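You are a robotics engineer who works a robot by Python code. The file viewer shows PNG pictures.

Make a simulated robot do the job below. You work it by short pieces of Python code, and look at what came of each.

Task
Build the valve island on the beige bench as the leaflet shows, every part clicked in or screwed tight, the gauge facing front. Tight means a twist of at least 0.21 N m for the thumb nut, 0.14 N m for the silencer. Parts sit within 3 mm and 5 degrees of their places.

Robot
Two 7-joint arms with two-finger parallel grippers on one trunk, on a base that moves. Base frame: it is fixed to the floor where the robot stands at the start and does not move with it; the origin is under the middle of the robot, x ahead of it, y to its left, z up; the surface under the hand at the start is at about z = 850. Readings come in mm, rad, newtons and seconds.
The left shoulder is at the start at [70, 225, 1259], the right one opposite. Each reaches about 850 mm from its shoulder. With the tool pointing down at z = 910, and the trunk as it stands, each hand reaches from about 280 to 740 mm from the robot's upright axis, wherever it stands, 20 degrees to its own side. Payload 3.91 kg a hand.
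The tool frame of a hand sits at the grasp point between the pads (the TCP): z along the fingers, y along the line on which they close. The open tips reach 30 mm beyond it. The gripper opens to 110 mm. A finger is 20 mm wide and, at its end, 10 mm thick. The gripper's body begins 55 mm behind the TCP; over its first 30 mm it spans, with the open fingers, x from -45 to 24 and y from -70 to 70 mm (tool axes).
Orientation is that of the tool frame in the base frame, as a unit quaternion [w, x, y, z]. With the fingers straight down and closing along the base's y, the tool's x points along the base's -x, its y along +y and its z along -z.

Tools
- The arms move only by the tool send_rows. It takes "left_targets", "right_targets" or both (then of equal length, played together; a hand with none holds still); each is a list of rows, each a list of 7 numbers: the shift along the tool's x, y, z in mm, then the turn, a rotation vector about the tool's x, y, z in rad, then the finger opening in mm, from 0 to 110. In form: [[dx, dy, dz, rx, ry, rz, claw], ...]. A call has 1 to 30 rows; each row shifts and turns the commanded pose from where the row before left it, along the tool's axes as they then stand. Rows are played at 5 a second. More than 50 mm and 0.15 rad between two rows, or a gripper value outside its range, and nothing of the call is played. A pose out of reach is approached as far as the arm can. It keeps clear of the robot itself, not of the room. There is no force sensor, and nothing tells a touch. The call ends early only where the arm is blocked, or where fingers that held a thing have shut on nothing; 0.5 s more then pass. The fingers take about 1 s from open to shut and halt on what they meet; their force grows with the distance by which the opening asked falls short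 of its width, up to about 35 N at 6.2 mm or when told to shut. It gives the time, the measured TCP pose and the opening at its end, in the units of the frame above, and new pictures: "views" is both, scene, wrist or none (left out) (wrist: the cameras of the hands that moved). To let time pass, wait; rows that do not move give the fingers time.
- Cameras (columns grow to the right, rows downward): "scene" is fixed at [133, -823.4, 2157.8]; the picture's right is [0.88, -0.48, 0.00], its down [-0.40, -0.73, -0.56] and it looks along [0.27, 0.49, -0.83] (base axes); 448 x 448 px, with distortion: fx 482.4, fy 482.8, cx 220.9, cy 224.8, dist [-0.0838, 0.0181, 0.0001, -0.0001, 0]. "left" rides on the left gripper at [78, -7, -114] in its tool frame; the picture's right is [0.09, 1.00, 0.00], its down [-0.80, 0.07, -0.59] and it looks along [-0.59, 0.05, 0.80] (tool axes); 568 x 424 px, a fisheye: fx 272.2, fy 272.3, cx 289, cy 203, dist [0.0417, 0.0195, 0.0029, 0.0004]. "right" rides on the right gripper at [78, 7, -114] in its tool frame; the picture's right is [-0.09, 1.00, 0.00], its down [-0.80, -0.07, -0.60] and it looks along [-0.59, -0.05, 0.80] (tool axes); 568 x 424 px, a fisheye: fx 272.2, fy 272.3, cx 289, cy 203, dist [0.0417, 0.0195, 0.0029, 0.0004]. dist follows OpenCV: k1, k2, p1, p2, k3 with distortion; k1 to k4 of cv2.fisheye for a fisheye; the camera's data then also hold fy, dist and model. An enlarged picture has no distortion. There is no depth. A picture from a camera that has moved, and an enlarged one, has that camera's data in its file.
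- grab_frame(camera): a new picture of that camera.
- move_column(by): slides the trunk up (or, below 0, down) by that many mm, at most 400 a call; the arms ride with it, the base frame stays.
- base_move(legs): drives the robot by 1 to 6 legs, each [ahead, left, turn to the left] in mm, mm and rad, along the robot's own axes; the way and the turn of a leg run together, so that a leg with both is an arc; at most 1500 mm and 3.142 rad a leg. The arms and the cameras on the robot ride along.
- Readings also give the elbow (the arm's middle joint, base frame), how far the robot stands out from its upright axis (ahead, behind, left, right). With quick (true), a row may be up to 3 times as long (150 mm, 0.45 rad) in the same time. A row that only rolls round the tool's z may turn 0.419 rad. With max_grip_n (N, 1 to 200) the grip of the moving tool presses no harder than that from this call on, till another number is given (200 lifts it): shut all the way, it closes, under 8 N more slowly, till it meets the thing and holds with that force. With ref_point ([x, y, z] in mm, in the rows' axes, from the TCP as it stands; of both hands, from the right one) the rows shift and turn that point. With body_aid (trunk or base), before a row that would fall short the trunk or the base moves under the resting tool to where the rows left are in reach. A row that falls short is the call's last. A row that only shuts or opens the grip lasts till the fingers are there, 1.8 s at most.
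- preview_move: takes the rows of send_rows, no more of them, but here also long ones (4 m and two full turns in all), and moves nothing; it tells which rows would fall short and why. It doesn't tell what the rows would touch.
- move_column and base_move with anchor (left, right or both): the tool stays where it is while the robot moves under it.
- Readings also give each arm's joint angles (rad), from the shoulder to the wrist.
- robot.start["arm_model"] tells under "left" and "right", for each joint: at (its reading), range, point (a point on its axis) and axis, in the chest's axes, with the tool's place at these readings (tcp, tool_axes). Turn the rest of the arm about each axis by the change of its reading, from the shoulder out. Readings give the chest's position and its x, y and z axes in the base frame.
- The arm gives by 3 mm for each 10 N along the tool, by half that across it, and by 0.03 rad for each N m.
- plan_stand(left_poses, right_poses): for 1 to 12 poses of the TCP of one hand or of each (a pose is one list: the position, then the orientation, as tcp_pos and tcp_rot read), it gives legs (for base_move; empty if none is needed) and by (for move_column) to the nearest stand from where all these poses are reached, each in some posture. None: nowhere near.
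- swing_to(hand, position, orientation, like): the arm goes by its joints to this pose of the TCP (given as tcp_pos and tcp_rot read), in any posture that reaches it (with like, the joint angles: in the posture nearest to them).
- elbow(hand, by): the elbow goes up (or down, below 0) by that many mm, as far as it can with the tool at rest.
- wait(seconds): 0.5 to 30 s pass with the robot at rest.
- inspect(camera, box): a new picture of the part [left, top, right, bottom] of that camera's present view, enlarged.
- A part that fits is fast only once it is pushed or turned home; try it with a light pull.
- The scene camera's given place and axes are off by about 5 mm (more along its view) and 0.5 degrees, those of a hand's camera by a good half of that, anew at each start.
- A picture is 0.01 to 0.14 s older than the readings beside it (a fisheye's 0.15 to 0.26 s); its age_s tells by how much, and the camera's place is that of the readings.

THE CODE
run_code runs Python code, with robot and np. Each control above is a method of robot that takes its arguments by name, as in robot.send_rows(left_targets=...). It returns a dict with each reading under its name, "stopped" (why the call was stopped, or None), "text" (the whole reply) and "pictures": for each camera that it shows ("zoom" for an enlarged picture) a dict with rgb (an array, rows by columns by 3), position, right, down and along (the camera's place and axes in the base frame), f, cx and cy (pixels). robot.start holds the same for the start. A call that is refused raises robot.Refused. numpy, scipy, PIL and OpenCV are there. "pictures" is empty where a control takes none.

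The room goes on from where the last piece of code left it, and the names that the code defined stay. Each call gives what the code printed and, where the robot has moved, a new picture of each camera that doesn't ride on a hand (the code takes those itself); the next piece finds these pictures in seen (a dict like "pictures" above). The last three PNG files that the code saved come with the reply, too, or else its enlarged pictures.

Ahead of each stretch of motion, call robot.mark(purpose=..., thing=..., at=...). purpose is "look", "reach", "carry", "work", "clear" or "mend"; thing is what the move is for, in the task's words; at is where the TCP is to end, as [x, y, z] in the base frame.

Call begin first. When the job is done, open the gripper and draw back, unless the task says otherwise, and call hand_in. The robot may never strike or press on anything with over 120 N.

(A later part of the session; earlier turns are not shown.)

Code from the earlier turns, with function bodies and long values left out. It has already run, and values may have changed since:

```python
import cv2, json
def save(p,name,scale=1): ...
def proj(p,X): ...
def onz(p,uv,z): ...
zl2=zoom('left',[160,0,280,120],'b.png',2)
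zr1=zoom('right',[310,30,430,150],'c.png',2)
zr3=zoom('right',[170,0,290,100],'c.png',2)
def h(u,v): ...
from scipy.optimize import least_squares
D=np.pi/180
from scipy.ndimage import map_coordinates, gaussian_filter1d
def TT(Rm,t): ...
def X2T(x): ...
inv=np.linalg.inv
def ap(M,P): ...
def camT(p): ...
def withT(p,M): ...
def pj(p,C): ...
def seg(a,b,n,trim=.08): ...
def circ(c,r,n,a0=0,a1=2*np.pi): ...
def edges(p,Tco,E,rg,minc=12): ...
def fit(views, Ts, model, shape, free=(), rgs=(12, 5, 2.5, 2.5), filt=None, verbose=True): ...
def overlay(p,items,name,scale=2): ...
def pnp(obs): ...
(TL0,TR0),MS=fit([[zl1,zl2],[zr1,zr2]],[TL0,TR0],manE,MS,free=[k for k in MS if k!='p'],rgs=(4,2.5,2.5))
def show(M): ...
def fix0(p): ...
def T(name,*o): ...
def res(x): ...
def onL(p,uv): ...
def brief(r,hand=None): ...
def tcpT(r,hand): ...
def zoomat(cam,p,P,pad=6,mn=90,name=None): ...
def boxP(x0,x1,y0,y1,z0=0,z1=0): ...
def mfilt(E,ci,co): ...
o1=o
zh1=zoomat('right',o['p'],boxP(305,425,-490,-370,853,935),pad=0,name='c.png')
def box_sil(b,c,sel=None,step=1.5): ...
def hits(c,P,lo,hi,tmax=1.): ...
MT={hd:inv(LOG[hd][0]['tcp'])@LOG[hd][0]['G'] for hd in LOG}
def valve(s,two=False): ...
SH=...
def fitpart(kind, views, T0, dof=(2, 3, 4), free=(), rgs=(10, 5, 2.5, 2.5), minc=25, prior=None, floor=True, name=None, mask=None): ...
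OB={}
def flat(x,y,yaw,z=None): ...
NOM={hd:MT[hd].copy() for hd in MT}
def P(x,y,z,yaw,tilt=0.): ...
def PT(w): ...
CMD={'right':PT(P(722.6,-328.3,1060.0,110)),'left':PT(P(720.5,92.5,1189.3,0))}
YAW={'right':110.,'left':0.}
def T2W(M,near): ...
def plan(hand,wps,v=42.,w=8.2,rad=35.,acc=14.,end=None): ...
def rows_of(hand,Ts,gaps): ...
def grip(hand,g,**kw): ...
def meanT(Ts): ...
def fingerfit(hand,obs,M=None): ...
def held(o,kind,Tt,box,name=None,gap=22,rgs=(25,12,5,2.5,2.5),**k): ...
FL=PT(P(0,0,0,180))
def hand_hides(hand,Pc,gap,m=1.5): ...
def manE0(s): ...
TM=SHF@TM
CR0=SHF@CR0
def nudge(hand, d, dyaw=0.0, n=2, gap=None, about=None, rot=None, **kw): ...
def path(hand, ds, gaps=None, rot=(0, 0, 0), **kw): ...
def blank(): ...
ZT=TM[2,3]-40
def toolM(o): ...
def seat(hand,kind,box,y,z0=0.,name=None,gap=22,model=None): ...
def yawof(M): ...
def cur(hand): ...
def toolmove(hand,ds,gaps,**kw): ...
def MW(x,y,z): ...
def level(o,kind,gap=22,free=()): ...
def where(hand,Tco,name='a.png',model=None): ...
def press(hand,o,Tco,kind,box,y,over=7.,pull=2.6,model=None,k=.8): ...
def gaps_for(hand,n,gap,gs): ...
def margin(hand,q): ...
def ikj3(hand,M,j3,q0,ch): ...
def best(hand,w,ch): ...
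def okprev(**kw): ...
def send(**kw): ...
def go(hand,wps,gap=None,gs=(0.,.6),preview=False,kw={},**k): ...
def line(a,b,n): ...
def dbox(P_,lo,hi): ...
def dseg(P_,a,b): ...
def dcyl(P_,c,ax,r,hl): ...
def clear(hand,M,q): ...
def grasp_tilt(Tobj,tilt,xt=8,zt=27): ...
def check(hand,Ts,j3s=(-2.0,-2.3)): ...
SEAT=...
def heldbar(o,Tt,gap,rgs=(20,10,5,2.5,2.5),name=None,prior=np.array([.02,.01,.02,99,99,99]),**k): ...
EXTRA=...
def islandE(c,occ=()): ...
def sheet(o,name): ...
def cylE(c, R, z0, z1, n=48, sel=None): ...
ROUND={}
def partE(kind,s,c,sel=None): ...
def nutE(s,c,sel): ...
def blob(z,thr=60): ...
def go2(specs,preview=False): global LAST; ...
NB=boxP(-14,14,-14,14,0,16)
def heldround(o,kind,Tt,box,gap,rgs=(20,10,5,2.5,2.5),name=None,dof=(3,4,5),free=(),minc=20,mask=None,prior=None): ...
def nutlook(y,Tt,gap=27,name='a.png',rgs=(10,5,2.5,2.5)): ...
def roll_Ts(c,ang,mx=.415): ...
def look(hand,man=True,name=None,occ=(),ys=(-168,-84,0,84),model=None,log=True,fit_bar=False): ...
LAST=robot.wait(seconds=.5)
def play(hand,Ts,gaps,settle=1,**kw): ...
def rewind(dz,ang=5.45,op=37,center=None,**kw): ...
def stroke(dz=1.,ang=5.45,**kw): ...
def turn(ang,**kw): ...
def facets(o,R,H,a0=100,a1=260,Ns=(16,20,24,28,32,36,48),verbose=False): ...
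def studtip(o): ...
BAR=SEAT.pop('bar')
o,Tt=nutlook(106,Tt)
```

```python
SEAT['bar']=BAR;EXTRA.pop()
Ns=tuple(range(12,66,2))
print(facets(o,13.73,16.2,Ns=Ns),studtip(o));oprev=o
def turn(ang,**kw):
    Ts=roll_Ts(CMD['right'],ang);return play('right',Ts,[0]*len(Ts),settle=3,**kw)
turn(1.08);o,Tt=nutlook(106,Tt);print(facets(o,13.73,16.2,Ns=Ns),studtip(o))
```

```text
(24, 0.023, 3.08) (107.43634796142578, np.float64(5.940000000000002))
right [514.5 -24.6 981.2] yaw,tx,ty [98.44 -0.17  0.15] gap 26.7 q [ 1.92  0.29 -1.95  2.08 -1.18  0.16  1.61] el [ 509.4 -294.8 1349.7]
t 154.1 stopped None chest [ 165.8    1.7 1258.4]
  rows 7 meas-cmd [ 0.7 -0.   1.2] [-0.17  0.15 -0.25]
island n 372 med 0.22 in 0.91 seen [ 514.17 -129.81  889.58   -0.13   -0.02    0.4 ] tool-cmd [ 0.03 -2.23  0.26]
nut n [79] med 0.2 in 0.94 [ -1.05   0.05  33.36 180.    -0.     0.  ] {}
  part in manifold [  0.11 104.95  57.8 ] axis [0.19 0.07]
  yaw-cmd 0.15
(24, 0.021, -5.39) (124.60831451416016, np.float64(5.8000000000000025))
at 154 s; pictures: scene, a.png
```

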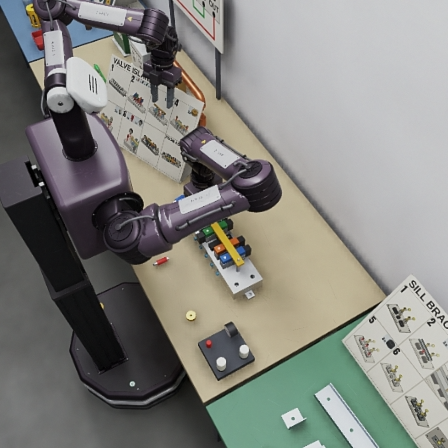

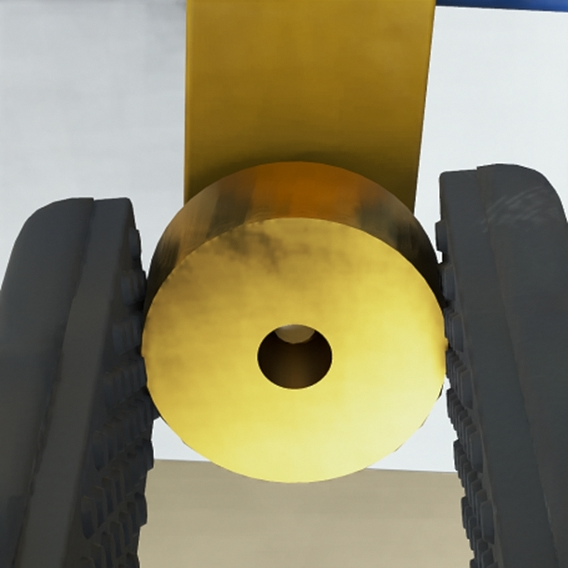

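```python
c=CMD['right'];Ts=[c]+[c@X2T([0,0,a,0,0,0]) for a in(.1,.22,.34,.42)]
play('right',Ts,[0]*5,settle=0,max_grip_n=200)
g0=camT(robot.grab_frame(camera='right')['pictures']['right']);print('cam lag',T2W(g0@inv(NOM['right']),YAW['right'])[3]-YAW['right'])
LAST=robot.wait(seconds=.5);brief(LAST,'right');print(YAW['right'])
o,Tt=nutlook(106,Tt);print(facets(o,13.73,16.2,Ns=(24,)),studtip(o))
```

```text
right [512.3 -25.  981. ] yaw,tx,ty [74.4  -0.37  0.3 ] gap 26.0 q [ 1.89  0.3  -1.92  2.08 -1.21  0.15  2.02] el [ 512.6 -298.3 1341.4]
t 155.5 stopped None chest [ 167.2    1.4 1257.9]
  rows 5 meas-cmd [-1.5 -0.4  1. ] [-0.18  0.43 -0.28]
cam lag 0.3683075547001664
right [512.3 -25.  981. ] yaw,tx,ty [74.31 -0.28  0.37] gap 26.0 q [ 1.89  0.3  -1.92  2.08 -1.21  0.15  2.02] el [ 512.6 -298.3 1341.4]
t 156.0 stopped None chest [ 167.3    1.4 1257.9]
74.12617392746648
island n 734 med 0.4 in 0.85 seen [ 513.62 -130.88  888.47    0.68   -0.12    0.44] tool-cmd [-0.18  0.31  0.06]
nut n [79] med 0.24 in 0.94 [ -0.09   0.06  33.67 180.    -0.     0.  ] {}
  part in manifold [ -0.06 106.02  57.29] axis [0.44 1.01]
  yaw-cmd 0.03
(24, 0.037, 2.36) (113.40998840332031, np.float64(5.8000000000000025))
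at 156 s; pictures: scene, a.png
```

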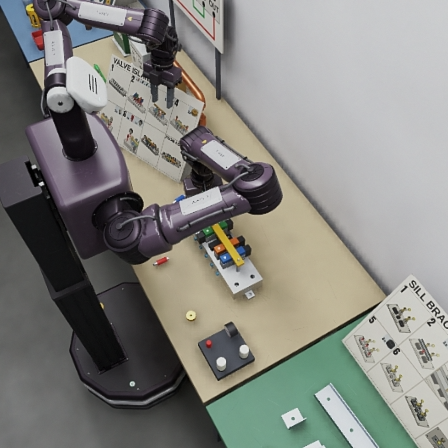

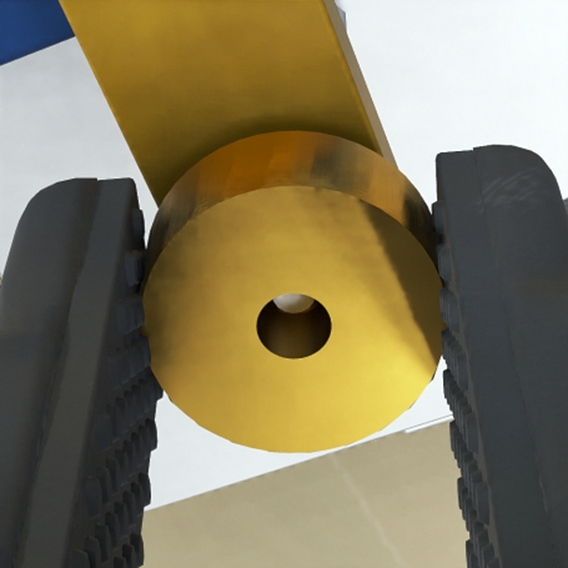

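```python
oprev=o
c=CMD['right'];Ts=[c@X2T([0,0,a,0,0,0]) for a in(.15,.35,.55,.6)]
play('right',Ts,[0]*4,settle=0)
g0=camT(robot.grab_frame(camera='right')['pictures']['right']);print('cam lag',T2W(g0@inv(NOM['right']),YAW['right'])[3]-YAW['right'])
LAST=robot.wait(seconds=.5);brief(LAST,'right');print(YAW['right'])
o,Tt=nutlook(106,Tt);print(facets(o,13.73,16.2,Ns=(24,)),studtip(o));save(o['zp'],'a.png',2)
```

```text
right [514.9 -24.6 980.4] yaw,tx,ty [40.35 -0.33  0.24] gap 26.1 q [ 1.88  0.3  -1.91  2.07 -1.22  0.14  2.61] el [ 513.  -296.2 1340.1]
t 157.0 stopped None chest [ 167.3    1.6 1257.9]
  rows 4 meas-cmd [ 1.1 -0.   0.4] [ 0.1  0.4 -0.6]
cam lag 0.5836045220978576
right [514.8 -24.7 980.4] yaw,tx,ty [40.24 -0.33  0.24] gap 26.0 q [ 1.88  0.3  -1.91  2.07 -1.22  0.14  2.62] el [ 512.9 -296.9 1342.6]
t 157.5 stopped None chest [ 167.6    1.8 1258. ]
39.74870621961709
island n 1012 med 0.3 in 0.87 seen [ 514.13 -131.24  888.74    0.04    0.09    0.31] tool-cmd [0.36 0.32 0.84]
nut n [76] med 0.22 in 0.96 [  1.38   0.04  33.96 180.    -0.     0.  ] {}
  part in manifold [ -0.41 105.49  57.78] axis [0.15 0.29]
  yaw-cmd 0.42
(24, 0.023, 0.98) (108.72048950195312, np.float64(5.8000000000000025))
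at 158 s; pictures: scene, a.png
```

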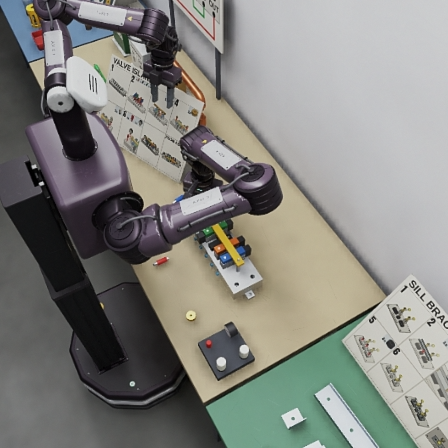

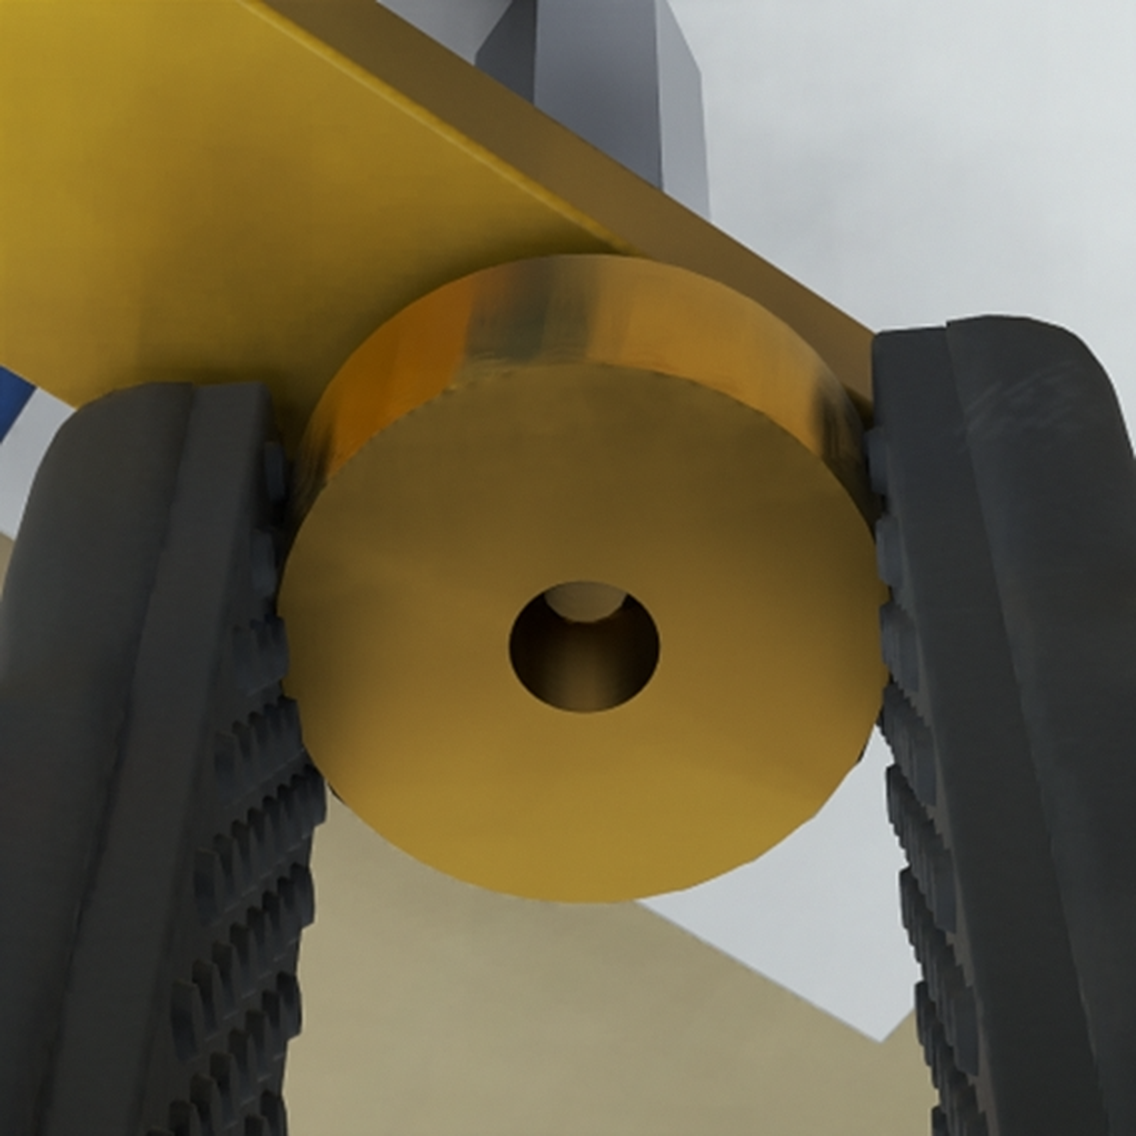

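```python
robot.mark(purpose='clear',thing='first thumb nut',at=[514,-25,1070])
grip('right',44,settle=0)
LAST=robot.move_column(by=90);brief(LAST)
nx,ny=OB['nutA'][:2,3]
robot.mark(purpose='reach',thing='second thumb nut',at=[float(nx),float(ny),884])
LAST=robot.base_move(legs=[[-130,-80,0]]);brief(LAST);print(LAST['robot x, y, heading'])
EXTRA.append(([-15,91,57],[15,121,74]))
for hd in CMD: CMD[hd][:3,3]+=[-130,-80,90]
o=look('right',name='a.png');print(T2W(TM@toolM(o),40),cur('right'))
```

```text
right [513.8 -24.7 981.1] yaw,tx,ty [39.62 -0.25  0.03] gap 44.5 q [ 1.88  0.3  -1.91  2.07 -1.23  0.14  2.62] el [ 512.9 -296.9 1342.6]
t 158.6 stopped None chest [ 167.7    1.4 1258. ]
  rows 1 meas-cmd [ 0.  -0.1  1.1] [0.18 0.19 0.13]
left [ 531.   270.  1259.7] yaw,tx,ty [-150.25   -5.14    8.61] gap 44.4 q [ 2.79  0.9  -2.46  2.08 -1.46  0.82 -0.16] el [ 309.7  452.  1528.6]
right [ 515.6  -24.3 1070.2] yaw,tx,ty [39.73 -0.33  0.25] gap 44.5 q [ 1.88  0.3  -1.92  2.07 -1.22  0.14  2.62] el [ 513.6 -294.3 1431. ]
t 160.3 stopped None chest [ 167.     2.  1349.2]
left [ 398.5  192.1 1261.4] yaw,tx,ty [-149.88   -5.06    8.63] gap 44.4 q [ 2.79  0.9  -2.46  2.08 -1.46  0.83 -0.16] el [ 184.7  374.8 1529.6]
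right [ 386.5 -103.3 1071.8] yaw,tx,ty [39.99 -0.36 -0.01] gap 44.5 q [ 1.88  0.3  -1.92  2.07 -1.22  0.14  2.62] el [ 385.  -372.6 1432.8]
t 162.3 stopped None chest [  37.6  -78.5 1348.4]
[33.3, -81.3, 0.011]
island n 782 med 0.39 in 0.83 seen [ 514.37 -131.68  889.78    0.11    0.24    0.34] tool-cmd [0.51 2.74 0.32]
[ 384.31 -101.86 1070.32   39.85    0.15] [ 383.8  -104.6  1070.     39.75    0.  ]
at 162 s; pictures: scene, a.png
```

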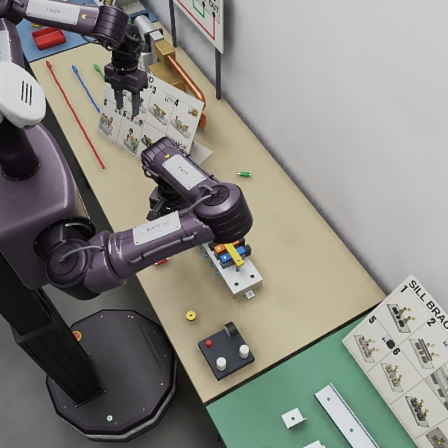

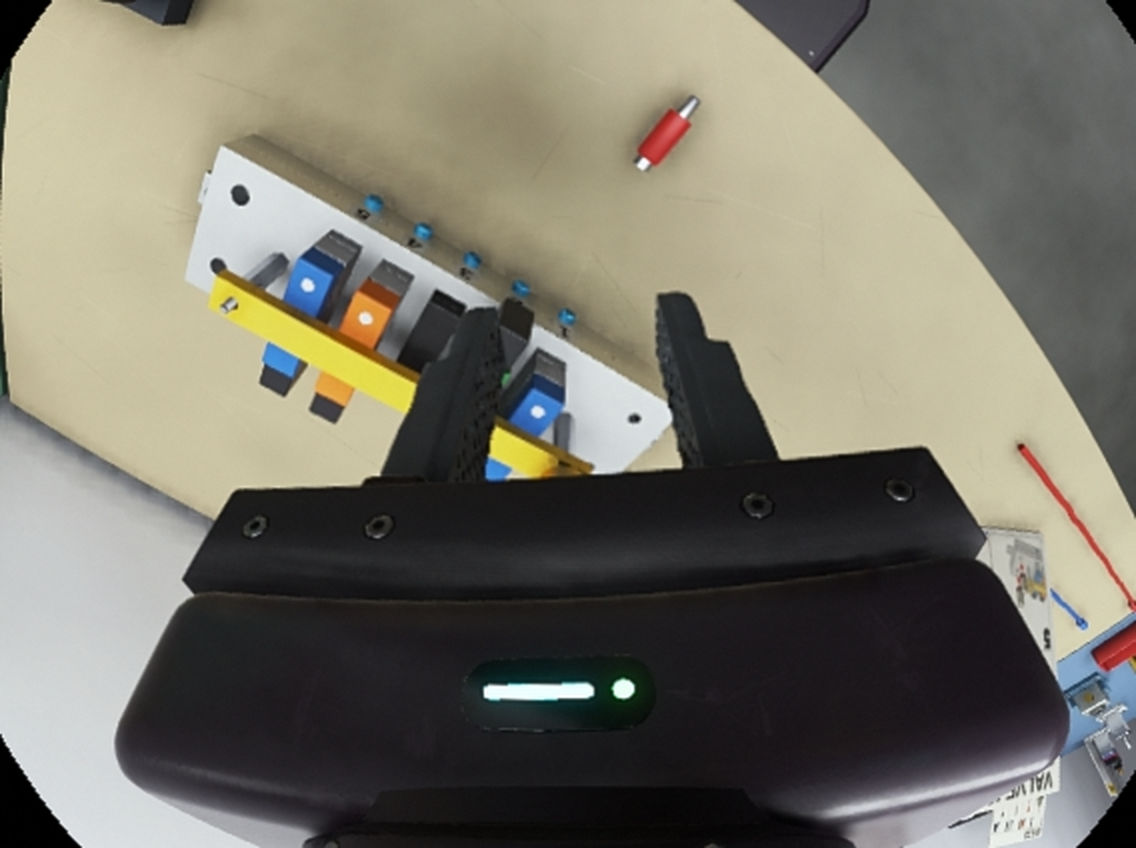

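```python
CH=np.array(LAST['chest position'])+[5,0,-5]
CMD['right']=PT(cur('right')+[.7,2.4,.5,.15,0])
wg=P(nx,ny,ZT+35,170)
go('right',[wg+[0,0,75,-8,0],wg+[0,0,14,0,0]],kw=dict(settle=2),w=8.4)
o=look('right',man=False,name='a.png')
Tt=heldround(o,'nut',FL@TT(np.eye(3),[0,0,-49]),NB,44);save(o['zp'],'b.png')
oh=o;Ch=PT(P(nx,ny,ZT,170))@TT(np.eye(3),-Tt[:3,3])@MT['right']
zh5=zoomat('right',o['p'],boxP(375,425,-422,-372,870,935),name='c.png')
```

```text
right [ 328.8 -288.1  898.7] yaw,tx,ty [169.9   -0.21   0.25] gap 44.5 q [ 1.42  0.94 -2.17  2.14 -0.98 -0.44 -0.3 ] el [ 295.2 -534.8 1308.8]
t 167.2 stopped None chest [  37.6  -79.7 1349.2]
  rows 21 meas-cmd [-0.    0.06  0.6 ] [-0.25 -0.21  0.1 ]
nut n [95] med 0.21 in 0.91 [ -1.06   0.52  48.63 180.    -0.     0.  ] {}
at 167 s; pictures: scene, a.png, b.png, c.png
```

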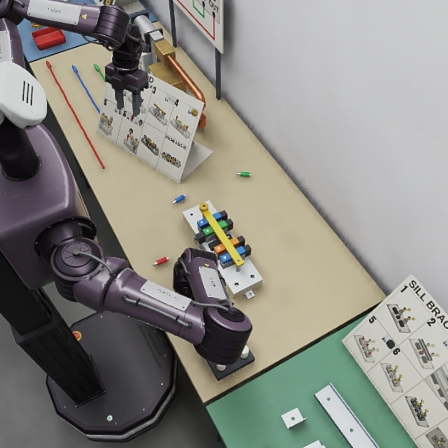

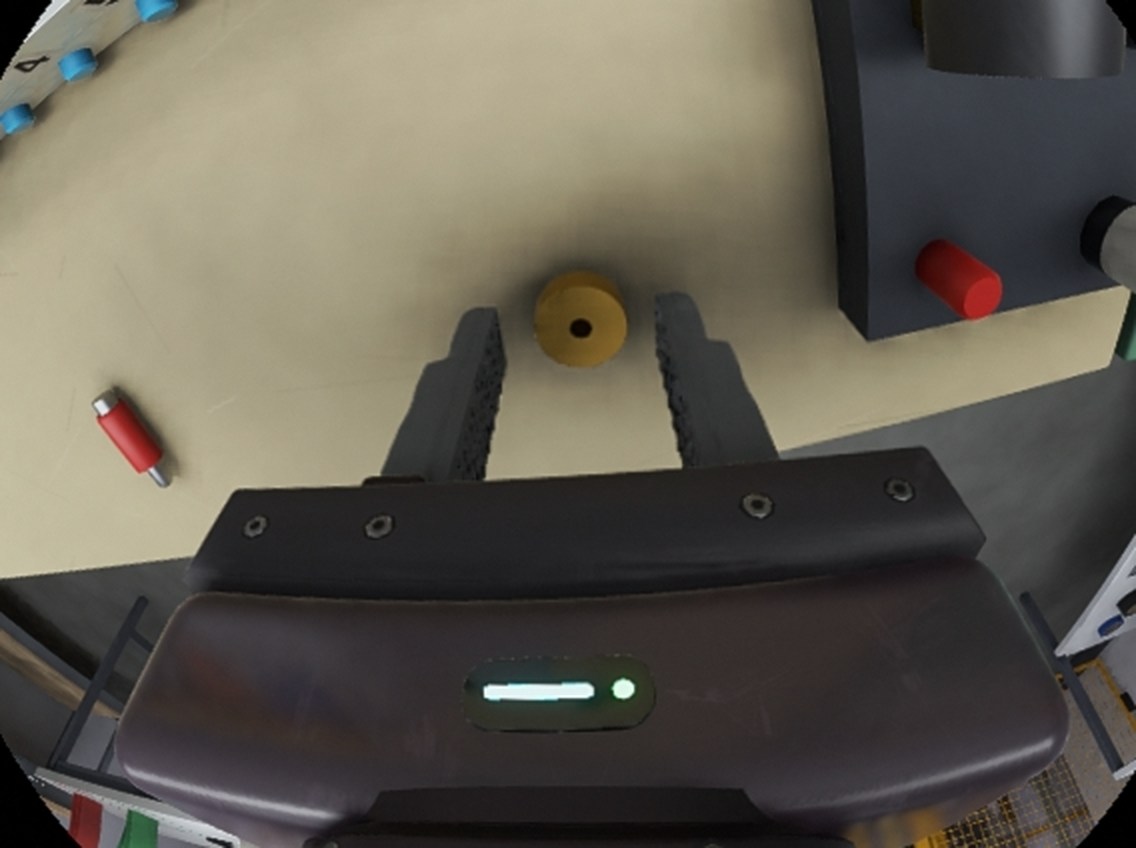

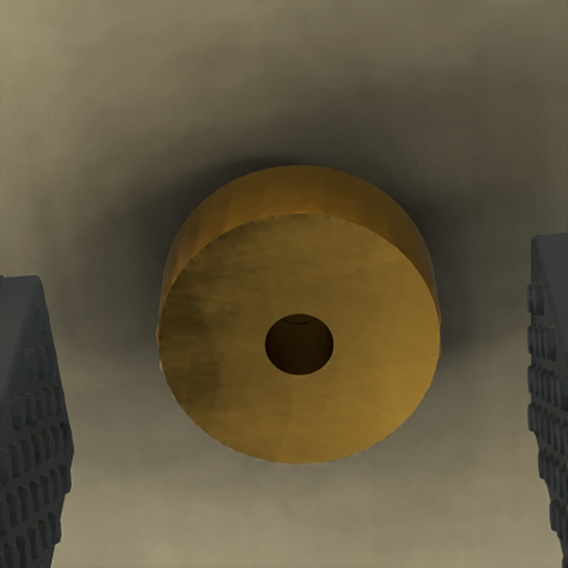

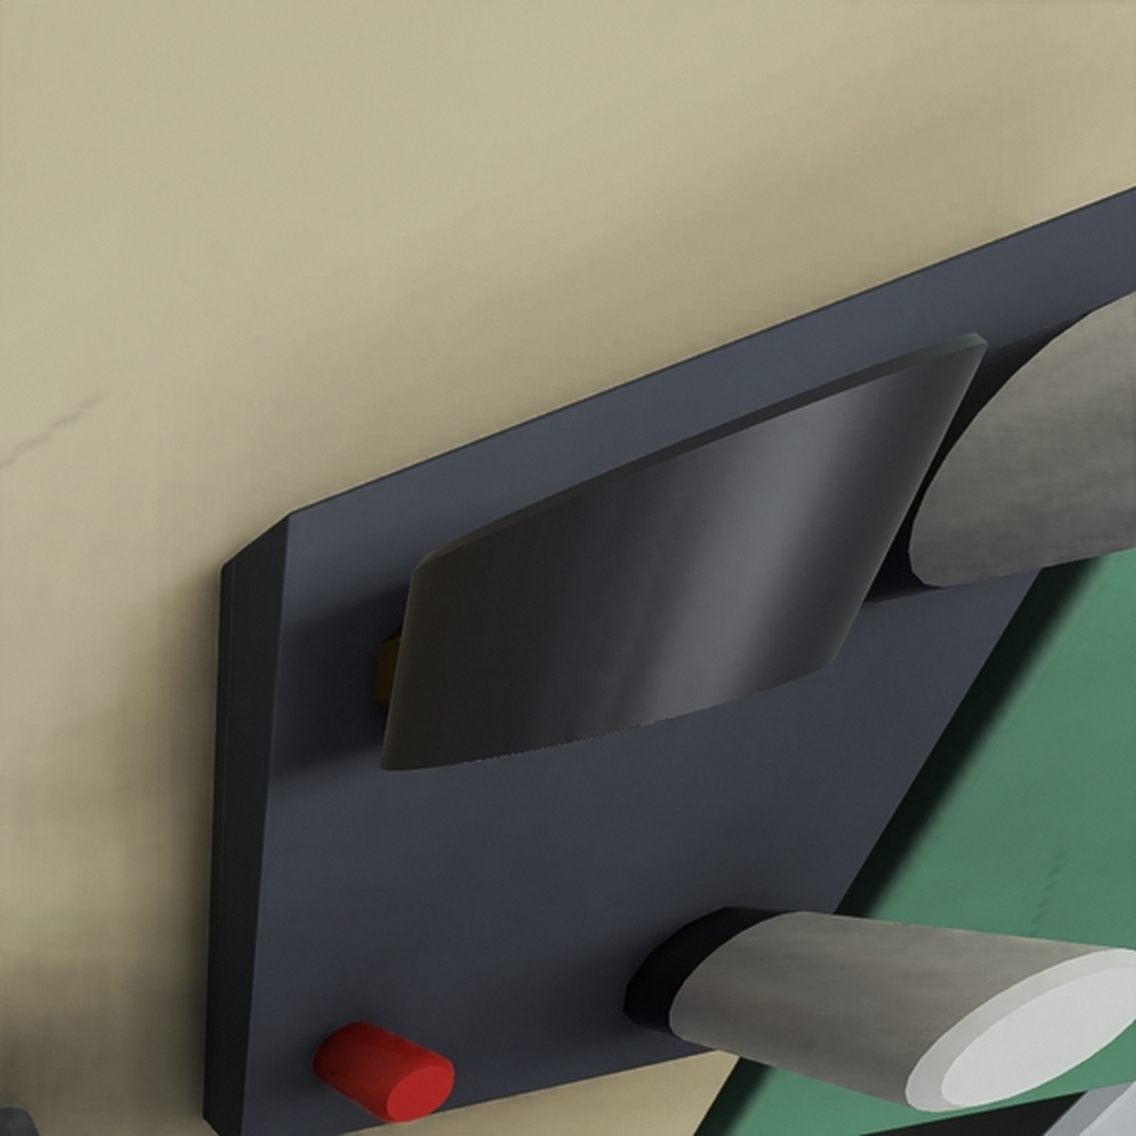

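```python
zp5=zoomat('right',o['p'],boxP(320,342,-408,-386,872,897))
SH['nut'].update(R=13.8)
toolmove('right',[[-1.2,.4,8],[-1.2,.4,14.5],[-1.2,.4,14.5],[-1.2,.4,14.5]],[44,44,44,0],settle=0)
t=MW(0,-106,67+3+34.7);wp=P(*t,310);c=cur('right');print(best('right',wp,CH))
robot.mark(purpose='carry',thing='second thumb nut',at=list(map(float,t)))
go('right',[P(c[0]+25,c[1]+10,990,210),wp+[0,0,22,-8,0],wp],rad=30,w=8.4,kw=dict(settle=3))
o,Tt=nutlook(-106,FL@TT(np.eye(3),[0,0,-34.7]),rgs=(20,10,5,2.5,2.5))
print(LAST["right joints allow a turn about the tool's z of"])
```

```text
right [ 329.1 -289.6  884.6] yaw,tx,ty [170.02  -0.46   0.04] gap 26.6 q [ 1.38  0.93 -2.18  2.11 -0.94 -0.47 -0.33] el [ 294.7 -531.9 1303.7]
t 169.0 stopped None chest [  37.7  -79.6 1349.2]
  rows 4 meas-cmd [ 1.55 -1.26  1.  ] [-0.46  0.04 -0.02]
(np.float64(0.3656299999999999), array([ 1.81,  0.54, -2.2 ,  1.72, -1.04,  0.14, -2.69]))
right [ 515.2 -236.1  993.8] yaw,tx,ty [-49.8   -0.51  -0.01] gap 26.6 q [ 1.8   0.54 -2.19  1.71 -1.06  0.12 -2.69] el [ 369.4 -440.  1401.7]
t 173.9 stopped None chest [  38.7  -78.5 1349. ]
  rows 23 meas-cmd [0.8 0.7 0. ] [ 0.32 -0.4  -0.2 ]
island n 841 med 0.25 in 0.95 seen [ 513.55 -131.86  888.8    -0.13    0.      0.4 ] tool-cmd [0.87 0.65 0.46]
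nut n [74] med 0.33 in 0.96 [  0.56   0.04  34.36 180.    -0.     0.  ] {}
  part in manifold [   0.55 -105.14   70.8 ] axis [-0.01  0.39]
  yaw-cmd -0.06
[5.76, -0.349]
at 174 s; pictures: scene, a.png
```

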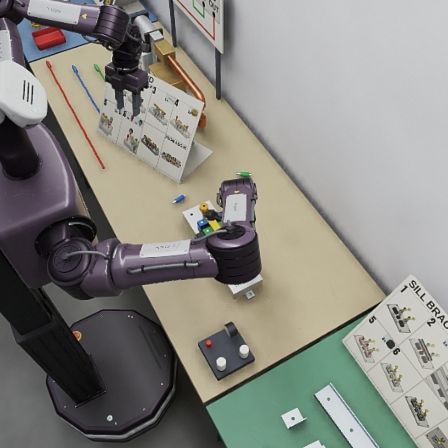

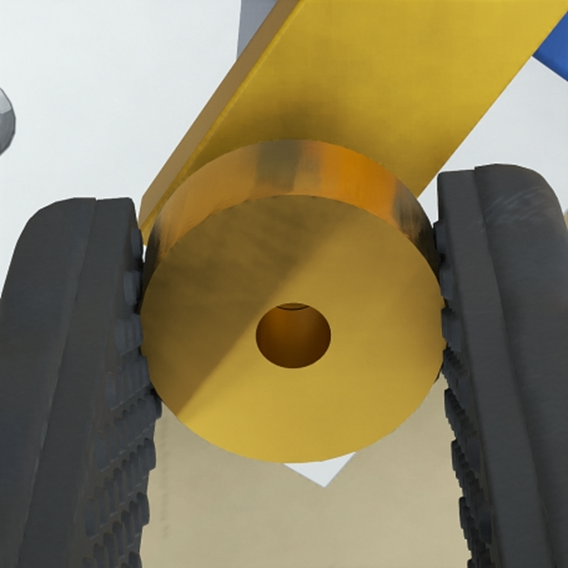

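```python
robot.mark(purpose='work',thing='second thumb nut',at=list(map(float,MW(0,-106,92))))
path('right',[[-.4,-.7,-1.5],[-.4,-.7,-4],[-.4,-.7,-7],[-.4,-.7,-10.5]],settle=2)
o,Tt=nutlook(-106,Tt)
if o['Tmo'][2,3]<63.5:
    turn(5.55);o,Tt=nutlook(-106,Tt)
```

```text
right [ 514.9 -237.3  984.1] yaw,tx,ty [-49.9   -0.46   0.09] gap 25.9 q [ 1.78  0.54 -2.2   1.7  -1.04  0.11 -2.7 ] el [ 371.4 -440.5 1397. ]
t 175.6 stopped None chest [  38.3  -78.3 1349. ]
  rows 6 meas-cmd [0.9 0.2 0.8] [ 0.37 -0.3  -0.1 ]
island n 835 med 0.26 in 0.94 seen [ 513.5  -130.92  889.11   -0.14   -0.01    0.43] tool-cmd [0.71 0.45 1.59]
nut n [72] med 0.32 in 0.92 [  0.56  -0.05  34.74 180.    -0.     0.  ] {}
  part in manifold [  -0.12 -106.08   61.05] axis [0.07 0.37]
  yaw-cmd -0.09
right [ 515.8 -237.7  983.8] yaw,tx,ty [-7.91  0.14  0.33] gap 25.8 q [ 1.48  0.65 -1.77  1.64 -1.32 -0.09  2.71] el [ 355.2 -464.5 1322.7]
t 179.3 stopped None chest [  38.2  -76.8 1349.3]
  rows 18 meas-cmd [ 1.8 -0.2  0.5] [-0.09  0.35 -0.08]
island n 870 med 0.25 in 0.92 seen [ 514.19 -131.56  888.77    0.05    0.04    0.42] tool-cmd [0.88 0.68 0.69]
nut n [72] med 0.25 in 0.93 [  0.61  -0.01  34.66 180.    -0.     0.  ] {}
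  part in manifold [  -0.27 -105.93   60.24] axis [ 0.26 -0.03]
  yaw-cmd -0.1
at 179 s; pictures: scene, a.png
```

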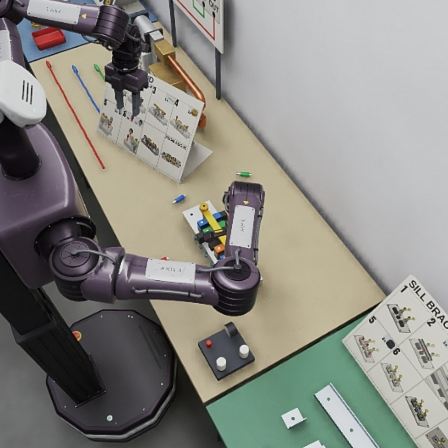

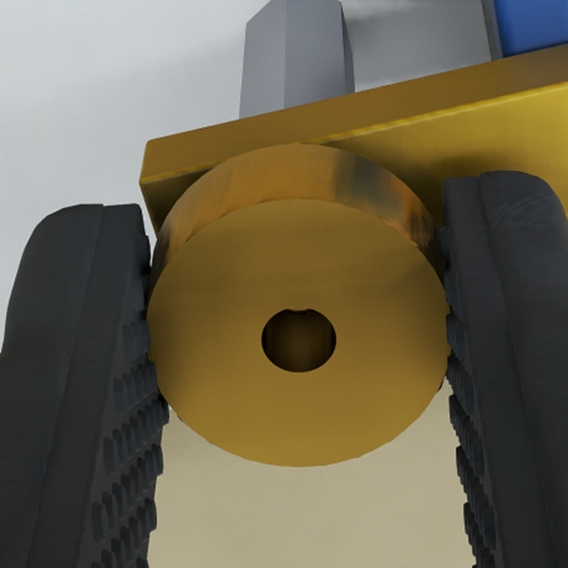

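```python
for i in range(3):
    rewind(.4,5.5,settle=0,quiet=True)
    stroke(.8,5.5,settle=3 if i==2 else 0,quiet=i<2)
Tt[2,3]-=1
o,Tt=nutlook(-106,Tt,rgs=(20,10,5,2.5,2.5));print(studtip(o))
```

```text
right [ 516.3 -236.5  981. ] yaw,tx,ty [-7.91 -0.11  0.12] gap 26.7 q [ 1.47  0.64 -1.77  1.63 -1.32 -0.1   2.7 ] el [ 357.5 -465.7 1320.9]
t 204.8 stopped None chest [  39.   -77.4 1348.4]
  rows 20 meas-cmd [2.3 1.  1.3] [ 0.12  0.11 -0.08]
island n 865 med 0.24 in 0.92 seen [ 513.69 -130.98  889.48   -0.     -0.02    0.54] tool-cmd [2.4  0.53 0.32]
nut n [64] med 0.3 in 0.95 [  2.26   0.01  33.16 180.    -0.     0.  ] {}
  part in manifold [  -0.29 -105.87   57.77] axis [0.11 0.06]
  yaw-cmd -0.2
(150.72406005859375, np.float64(6.3000000000000025))
at 205 s; pictures: scene, a.png
```

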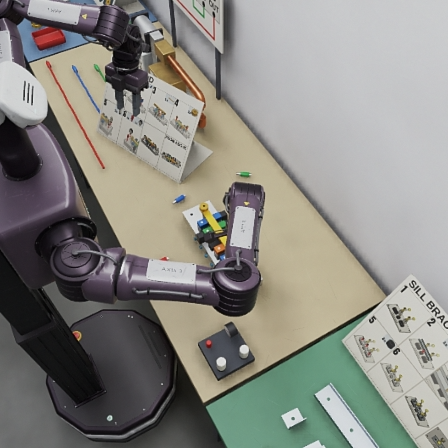

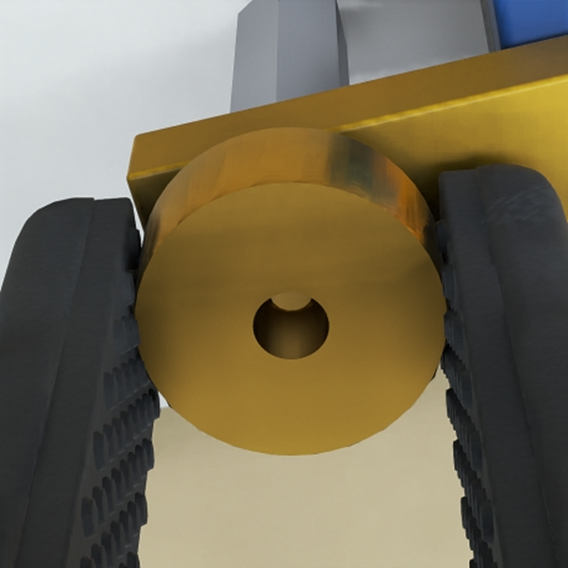

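```python
CMD['right'][:3,3]+=[1.0,.5,.3]
rewind(0,4.8,settle=0,quiet=True,center=MW(0,-106,0))
stroke(.3,3.7,settle=3)
Tt[:2,3]=0
o,Tt=nutlook(-106,Tt,rgs=(20,10,5,2.5,2.5));print(studtip(o),facets(o,13.8,16.2,Ns=(24,)))
```

```text
right [ 512.9 -238.4  978.8] yaw,tx,ty [55.43 -0.52  0.5 ] gap 26.3 q [ 1.52  0.63 -1.84  1.65 -1.29 -0.06  1.62] el [ 358.7 -461.8 1329.2]
t 212.4 stopped None chest [  37.   -78.  1344.9]
  rows 15 meas-cmd [-1.5 -1.6 -0.9] [-0.11  0.72 -0.4 ]
island n 341 med 0.31 in 0.91 seen [ 514.1  -130.32  889.34    0.2    -0.11    0.39] tool-cmd [-1.13 -1.69 -0.64]
nut n [69] med 0.27 in 0.9 [ -2.31   0.05  32.66 180.    -0.     0.  ] {}
  part in manifold [  -0.18 -106.18   57.27] axis [0.57 0.71]
  yaw-cmd 0.26
(143.07614135742188, np.float64(5.8000000000000025)) (24, 0.017, 2.26)
at 212 s; pictures: scene, a.png
```

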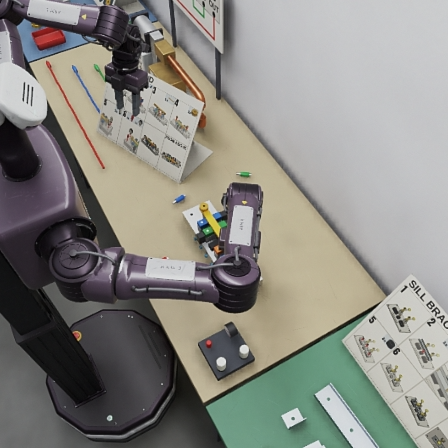

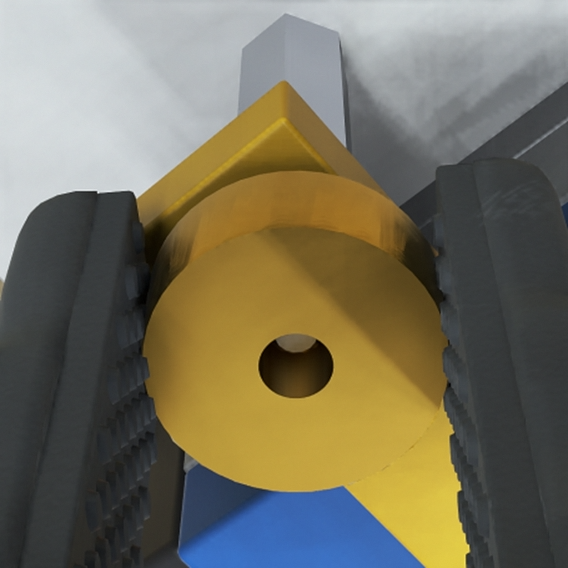

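```python
def twist(angs=(.15,.35,.55,.6)):
    c=CMD['right'];Ts=[c@X2T([0,0,a,0,0,0]) for a in angs]
    play('right',Ts,[0]*len(Ts),settle=3)
    g0=camT(robot.grab_frame(camera='right')['pictures']['right']);print('cam lag',round(T2W(g0@inv(NOM['right']),YAW['right'])[3]-YAW['right'],2))
twist();o,Tt=nutlook(-106,Tt,rgs=(20,10,5,2.5,2.5));print(studtip(o),facets(o,13.8,16.2,Ns=(24,)))
```

```text
right [ 516.2 -237.2  979.1] yaw,tx,ty [20.73 -0.2   0.43] gap 26.5 q [ 1.48  0.64 -1.81  1.63 -1.29 -0.08  2.21] el [ 355.4 -466.  1324.6]
t 213.9 stopped None chest [  36.9  -77.8 1353.9]
  rows 7 meas-cmd [ 1.8 -0.4 -0.6] [ 0.03  0.47 -0.08]
cam lag -0.02
island n 624 med 0.26 in 0.83 seen [ 514.49 -131.41  889.38    0.14   -0.11    0.33] tool-cmd [ 0.17  0.18 -0.45]
nut n [75] med 0.24 in 0.91 [ -0.01   0.02  33.12 180.    -0.     0.  ] {}
  part in manifold [  -0.18 -105.96   57.03] axis [0.61 0.27]
  yaw-cmd -0.03
(106.58839416503906, np.float64(5.8000000000000025)) (24, 0.024, -0.07)
at 214 s; pictures: scene, a.png
```

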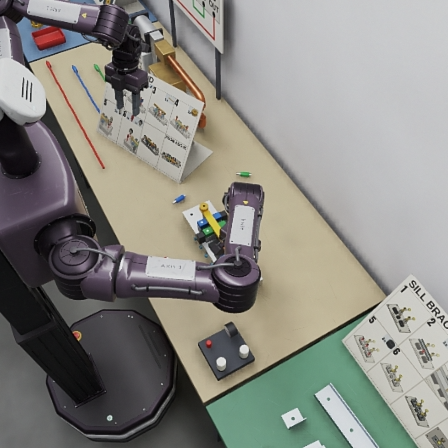

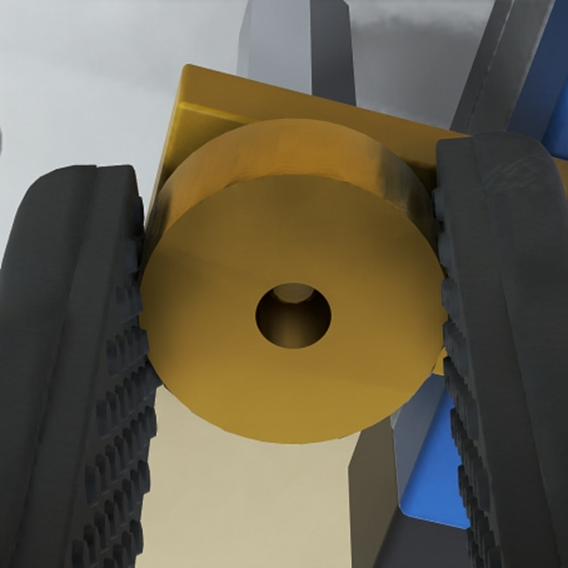

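```python
for i in range(2):
    twist((.025,.05));o,Tt=nutlook(-106,Tt);print(studtip(o),facets(o,13.8,16.2,Ns=(24,)))
    if o['yaw']-YAW['right']>.45:break
```

```text
right [ 516.5 -237.2  979.1] yaw,tx,ty [18.3  -0.19  0.43] gap 25.9 q [ 1.48  0.64 -1.8   1.62 -1.29 -0.09  2.25] el [ 360.2 -462.5 1325.7]
t 215.0 stopped None chest [  36.9  -78.  1353.9]
  rows 5 meas-cmd [ 2.1 -0.4 -0.6] [ 0.04  0.47 -0.51]
cam lag 0.52
island n 641 med 0.25 in 0.83 seen [ 514.47 -130.97  888.68    0.1    -0.16    0.36] tool-cmd [ 0.36  0.21 -0.43]
nut n [75] med 0.27 in 0.96 [  0.27   0.02  33.07 180.    -0.     0.  ] {}
  part in manifold [  -0.24 -105.99   57.1 ] axis [0.59 0.24]
  yaw-cmd 0.42
(106.83145904541016, np.float64(5.760000000000002)) (24, 0.017, 2.55)
right [ 516.1 -237.3  979.2] yaw,tx,ty [15.51 -0.14  0.21] gap 26.3 q [ 1.47  0.64 -1.79  1.63 -1.3  -0.1   2.3 ] el [ 354.3 -461.9 1325.9]
t 216.1 stopped None chest [  37.2  -78.2 1353.9]
  rows 5 meas-cmd [ 1.7 -0.5 -0.5] [ 0.08  0.24 -0.59]
cam lag 0.36
island n 660 med 0.27 in 0.83 seen [ 514.56 -131.4   889.03    0.14   -0.13    0.32] tool-cmd [-0.05  0.12 -0.39]
nut n [75] med 0.29 in 1.0 [ -0.1    0.01  33.14 180.    -0.     0.  ] {}
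  part in manifold [  -0.2  -105.98   57.07] axis [0.43 0.23]
  yaw-cmd 0.42
(121.7535629272461, np.float64(5.780000000000002)) (24, 0.025, 4.58)
at 216 s; pictures: scene, a.png
```

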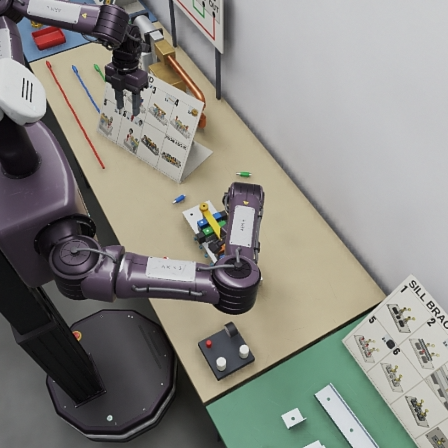

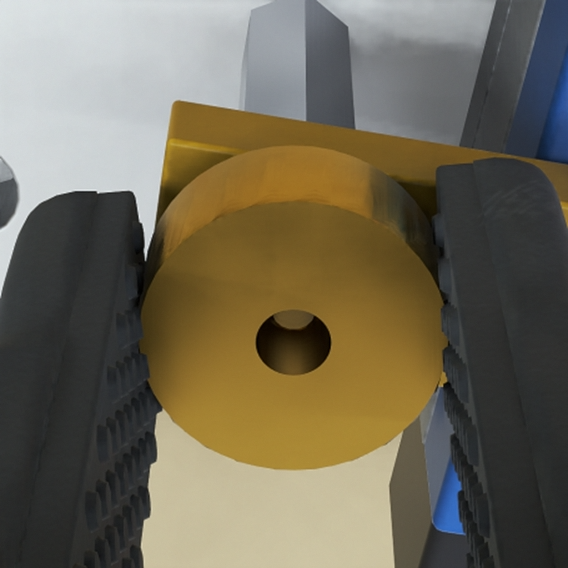

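```python
EXTRA.append(([-15,-121,57],[15,-91,74]))
def silE(s,c,sel):
    E,K=cylE(c,s['R'],s['z0'],s['H']-s['ch'],n=64,sel=sel)
    n=64;a,b=K
    sides=[seg(s['R']*np.array([np.cos(a+k*b),np.sin(a+k*b),0])+[0,0,s['z0']],s['R']*np.array([np.cos(a+k*b),np.sin(a+k*b),0])+[0,0,s['H']-s['ch']],20) for k in(-1,1)]
    return np.vstack([E,circ([0,0,s['H']-s['ch']],s['R'],40,a-b,a+b+1e-6)]+sides),K
ROUND['sil']=silE;SH['sil']=dict(R=13.,H=47.,ch=1.5,z0=7.)
ROUND['plug']=silE;SH['plug']=dict(R=7.5,H=23.3,ch=1.3,z0=0.5)
ZB=873.
OB['silB'],ss=fitpart('sil',[(zh1,o1['Cm'],None,0),(zr3,CR0,None,0)],flat(400.5,-466.3,0,ZB),dof=(3,4),free=('R','H','z0'),floor=False,rgs=(6,3,2.5),name='a.png',minc=15)
SH['sil']=ss
OB['silF'],_=fitpart('sil',[(zh1,o1['Cm'],None,0),(zh5,Ch,None,0)],flat(330.7,-466.8,0,ZB),dof=(3,4),floor=False,rgs=(6,3,2.5),minc=15)
OB['plug'],sp=fitpart('plug',[(zh1,o1['Cm'],None,0),(zp5,Ch,None,0)],flat(330.6,-396.8,0,ZB),dof=(3,4),free=('R','H'),floor=False,rgs=(12,6,3,2.5),name='b.png',minc=15)
# port depth from the first right picture
pp=withT(zr1,inv(TR0))
for d in(10,12,14,16,18,20):
    uv=proj(pp,circ([-27,-145,-d],6.75,200)[:,:3]);print(d,np.linalg.norm(uv-h(352,523),axis=1).min().round(1),end=' ')
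    uv=proj(withT(zl2,inv(TL0)),circ([27,145,-d],4.65,200)[:,:3]);print(np.linalg.norm(uv-h(764,717),axis=1).min().round(1))
```

```text
sil n [207, 204] med 0.14 in 0.98 [ 400.57 -466.19  873.      0.      0.      0.  ] {'R': 12.49, 'H': 47.97, 'z0': 10.4}
sil n [200, 153] med 0.22 in 0.78 [ 330.83 -466.64  873.      0.      0.      0.  ] {}
plug n [190, 159] med 0.18 in 0.84 [ 330.3  -396.53  873.      0.      0.      0.  ] {'R': 7.51, 'H': 23.26}
10 5.7 5.1
12 4.3 4.1
14 2.8 3.0
16 1.4 2.0
18 0.1 1.0
20 1.4 0.1
at 216 s; pictures: a.png, b.png
```

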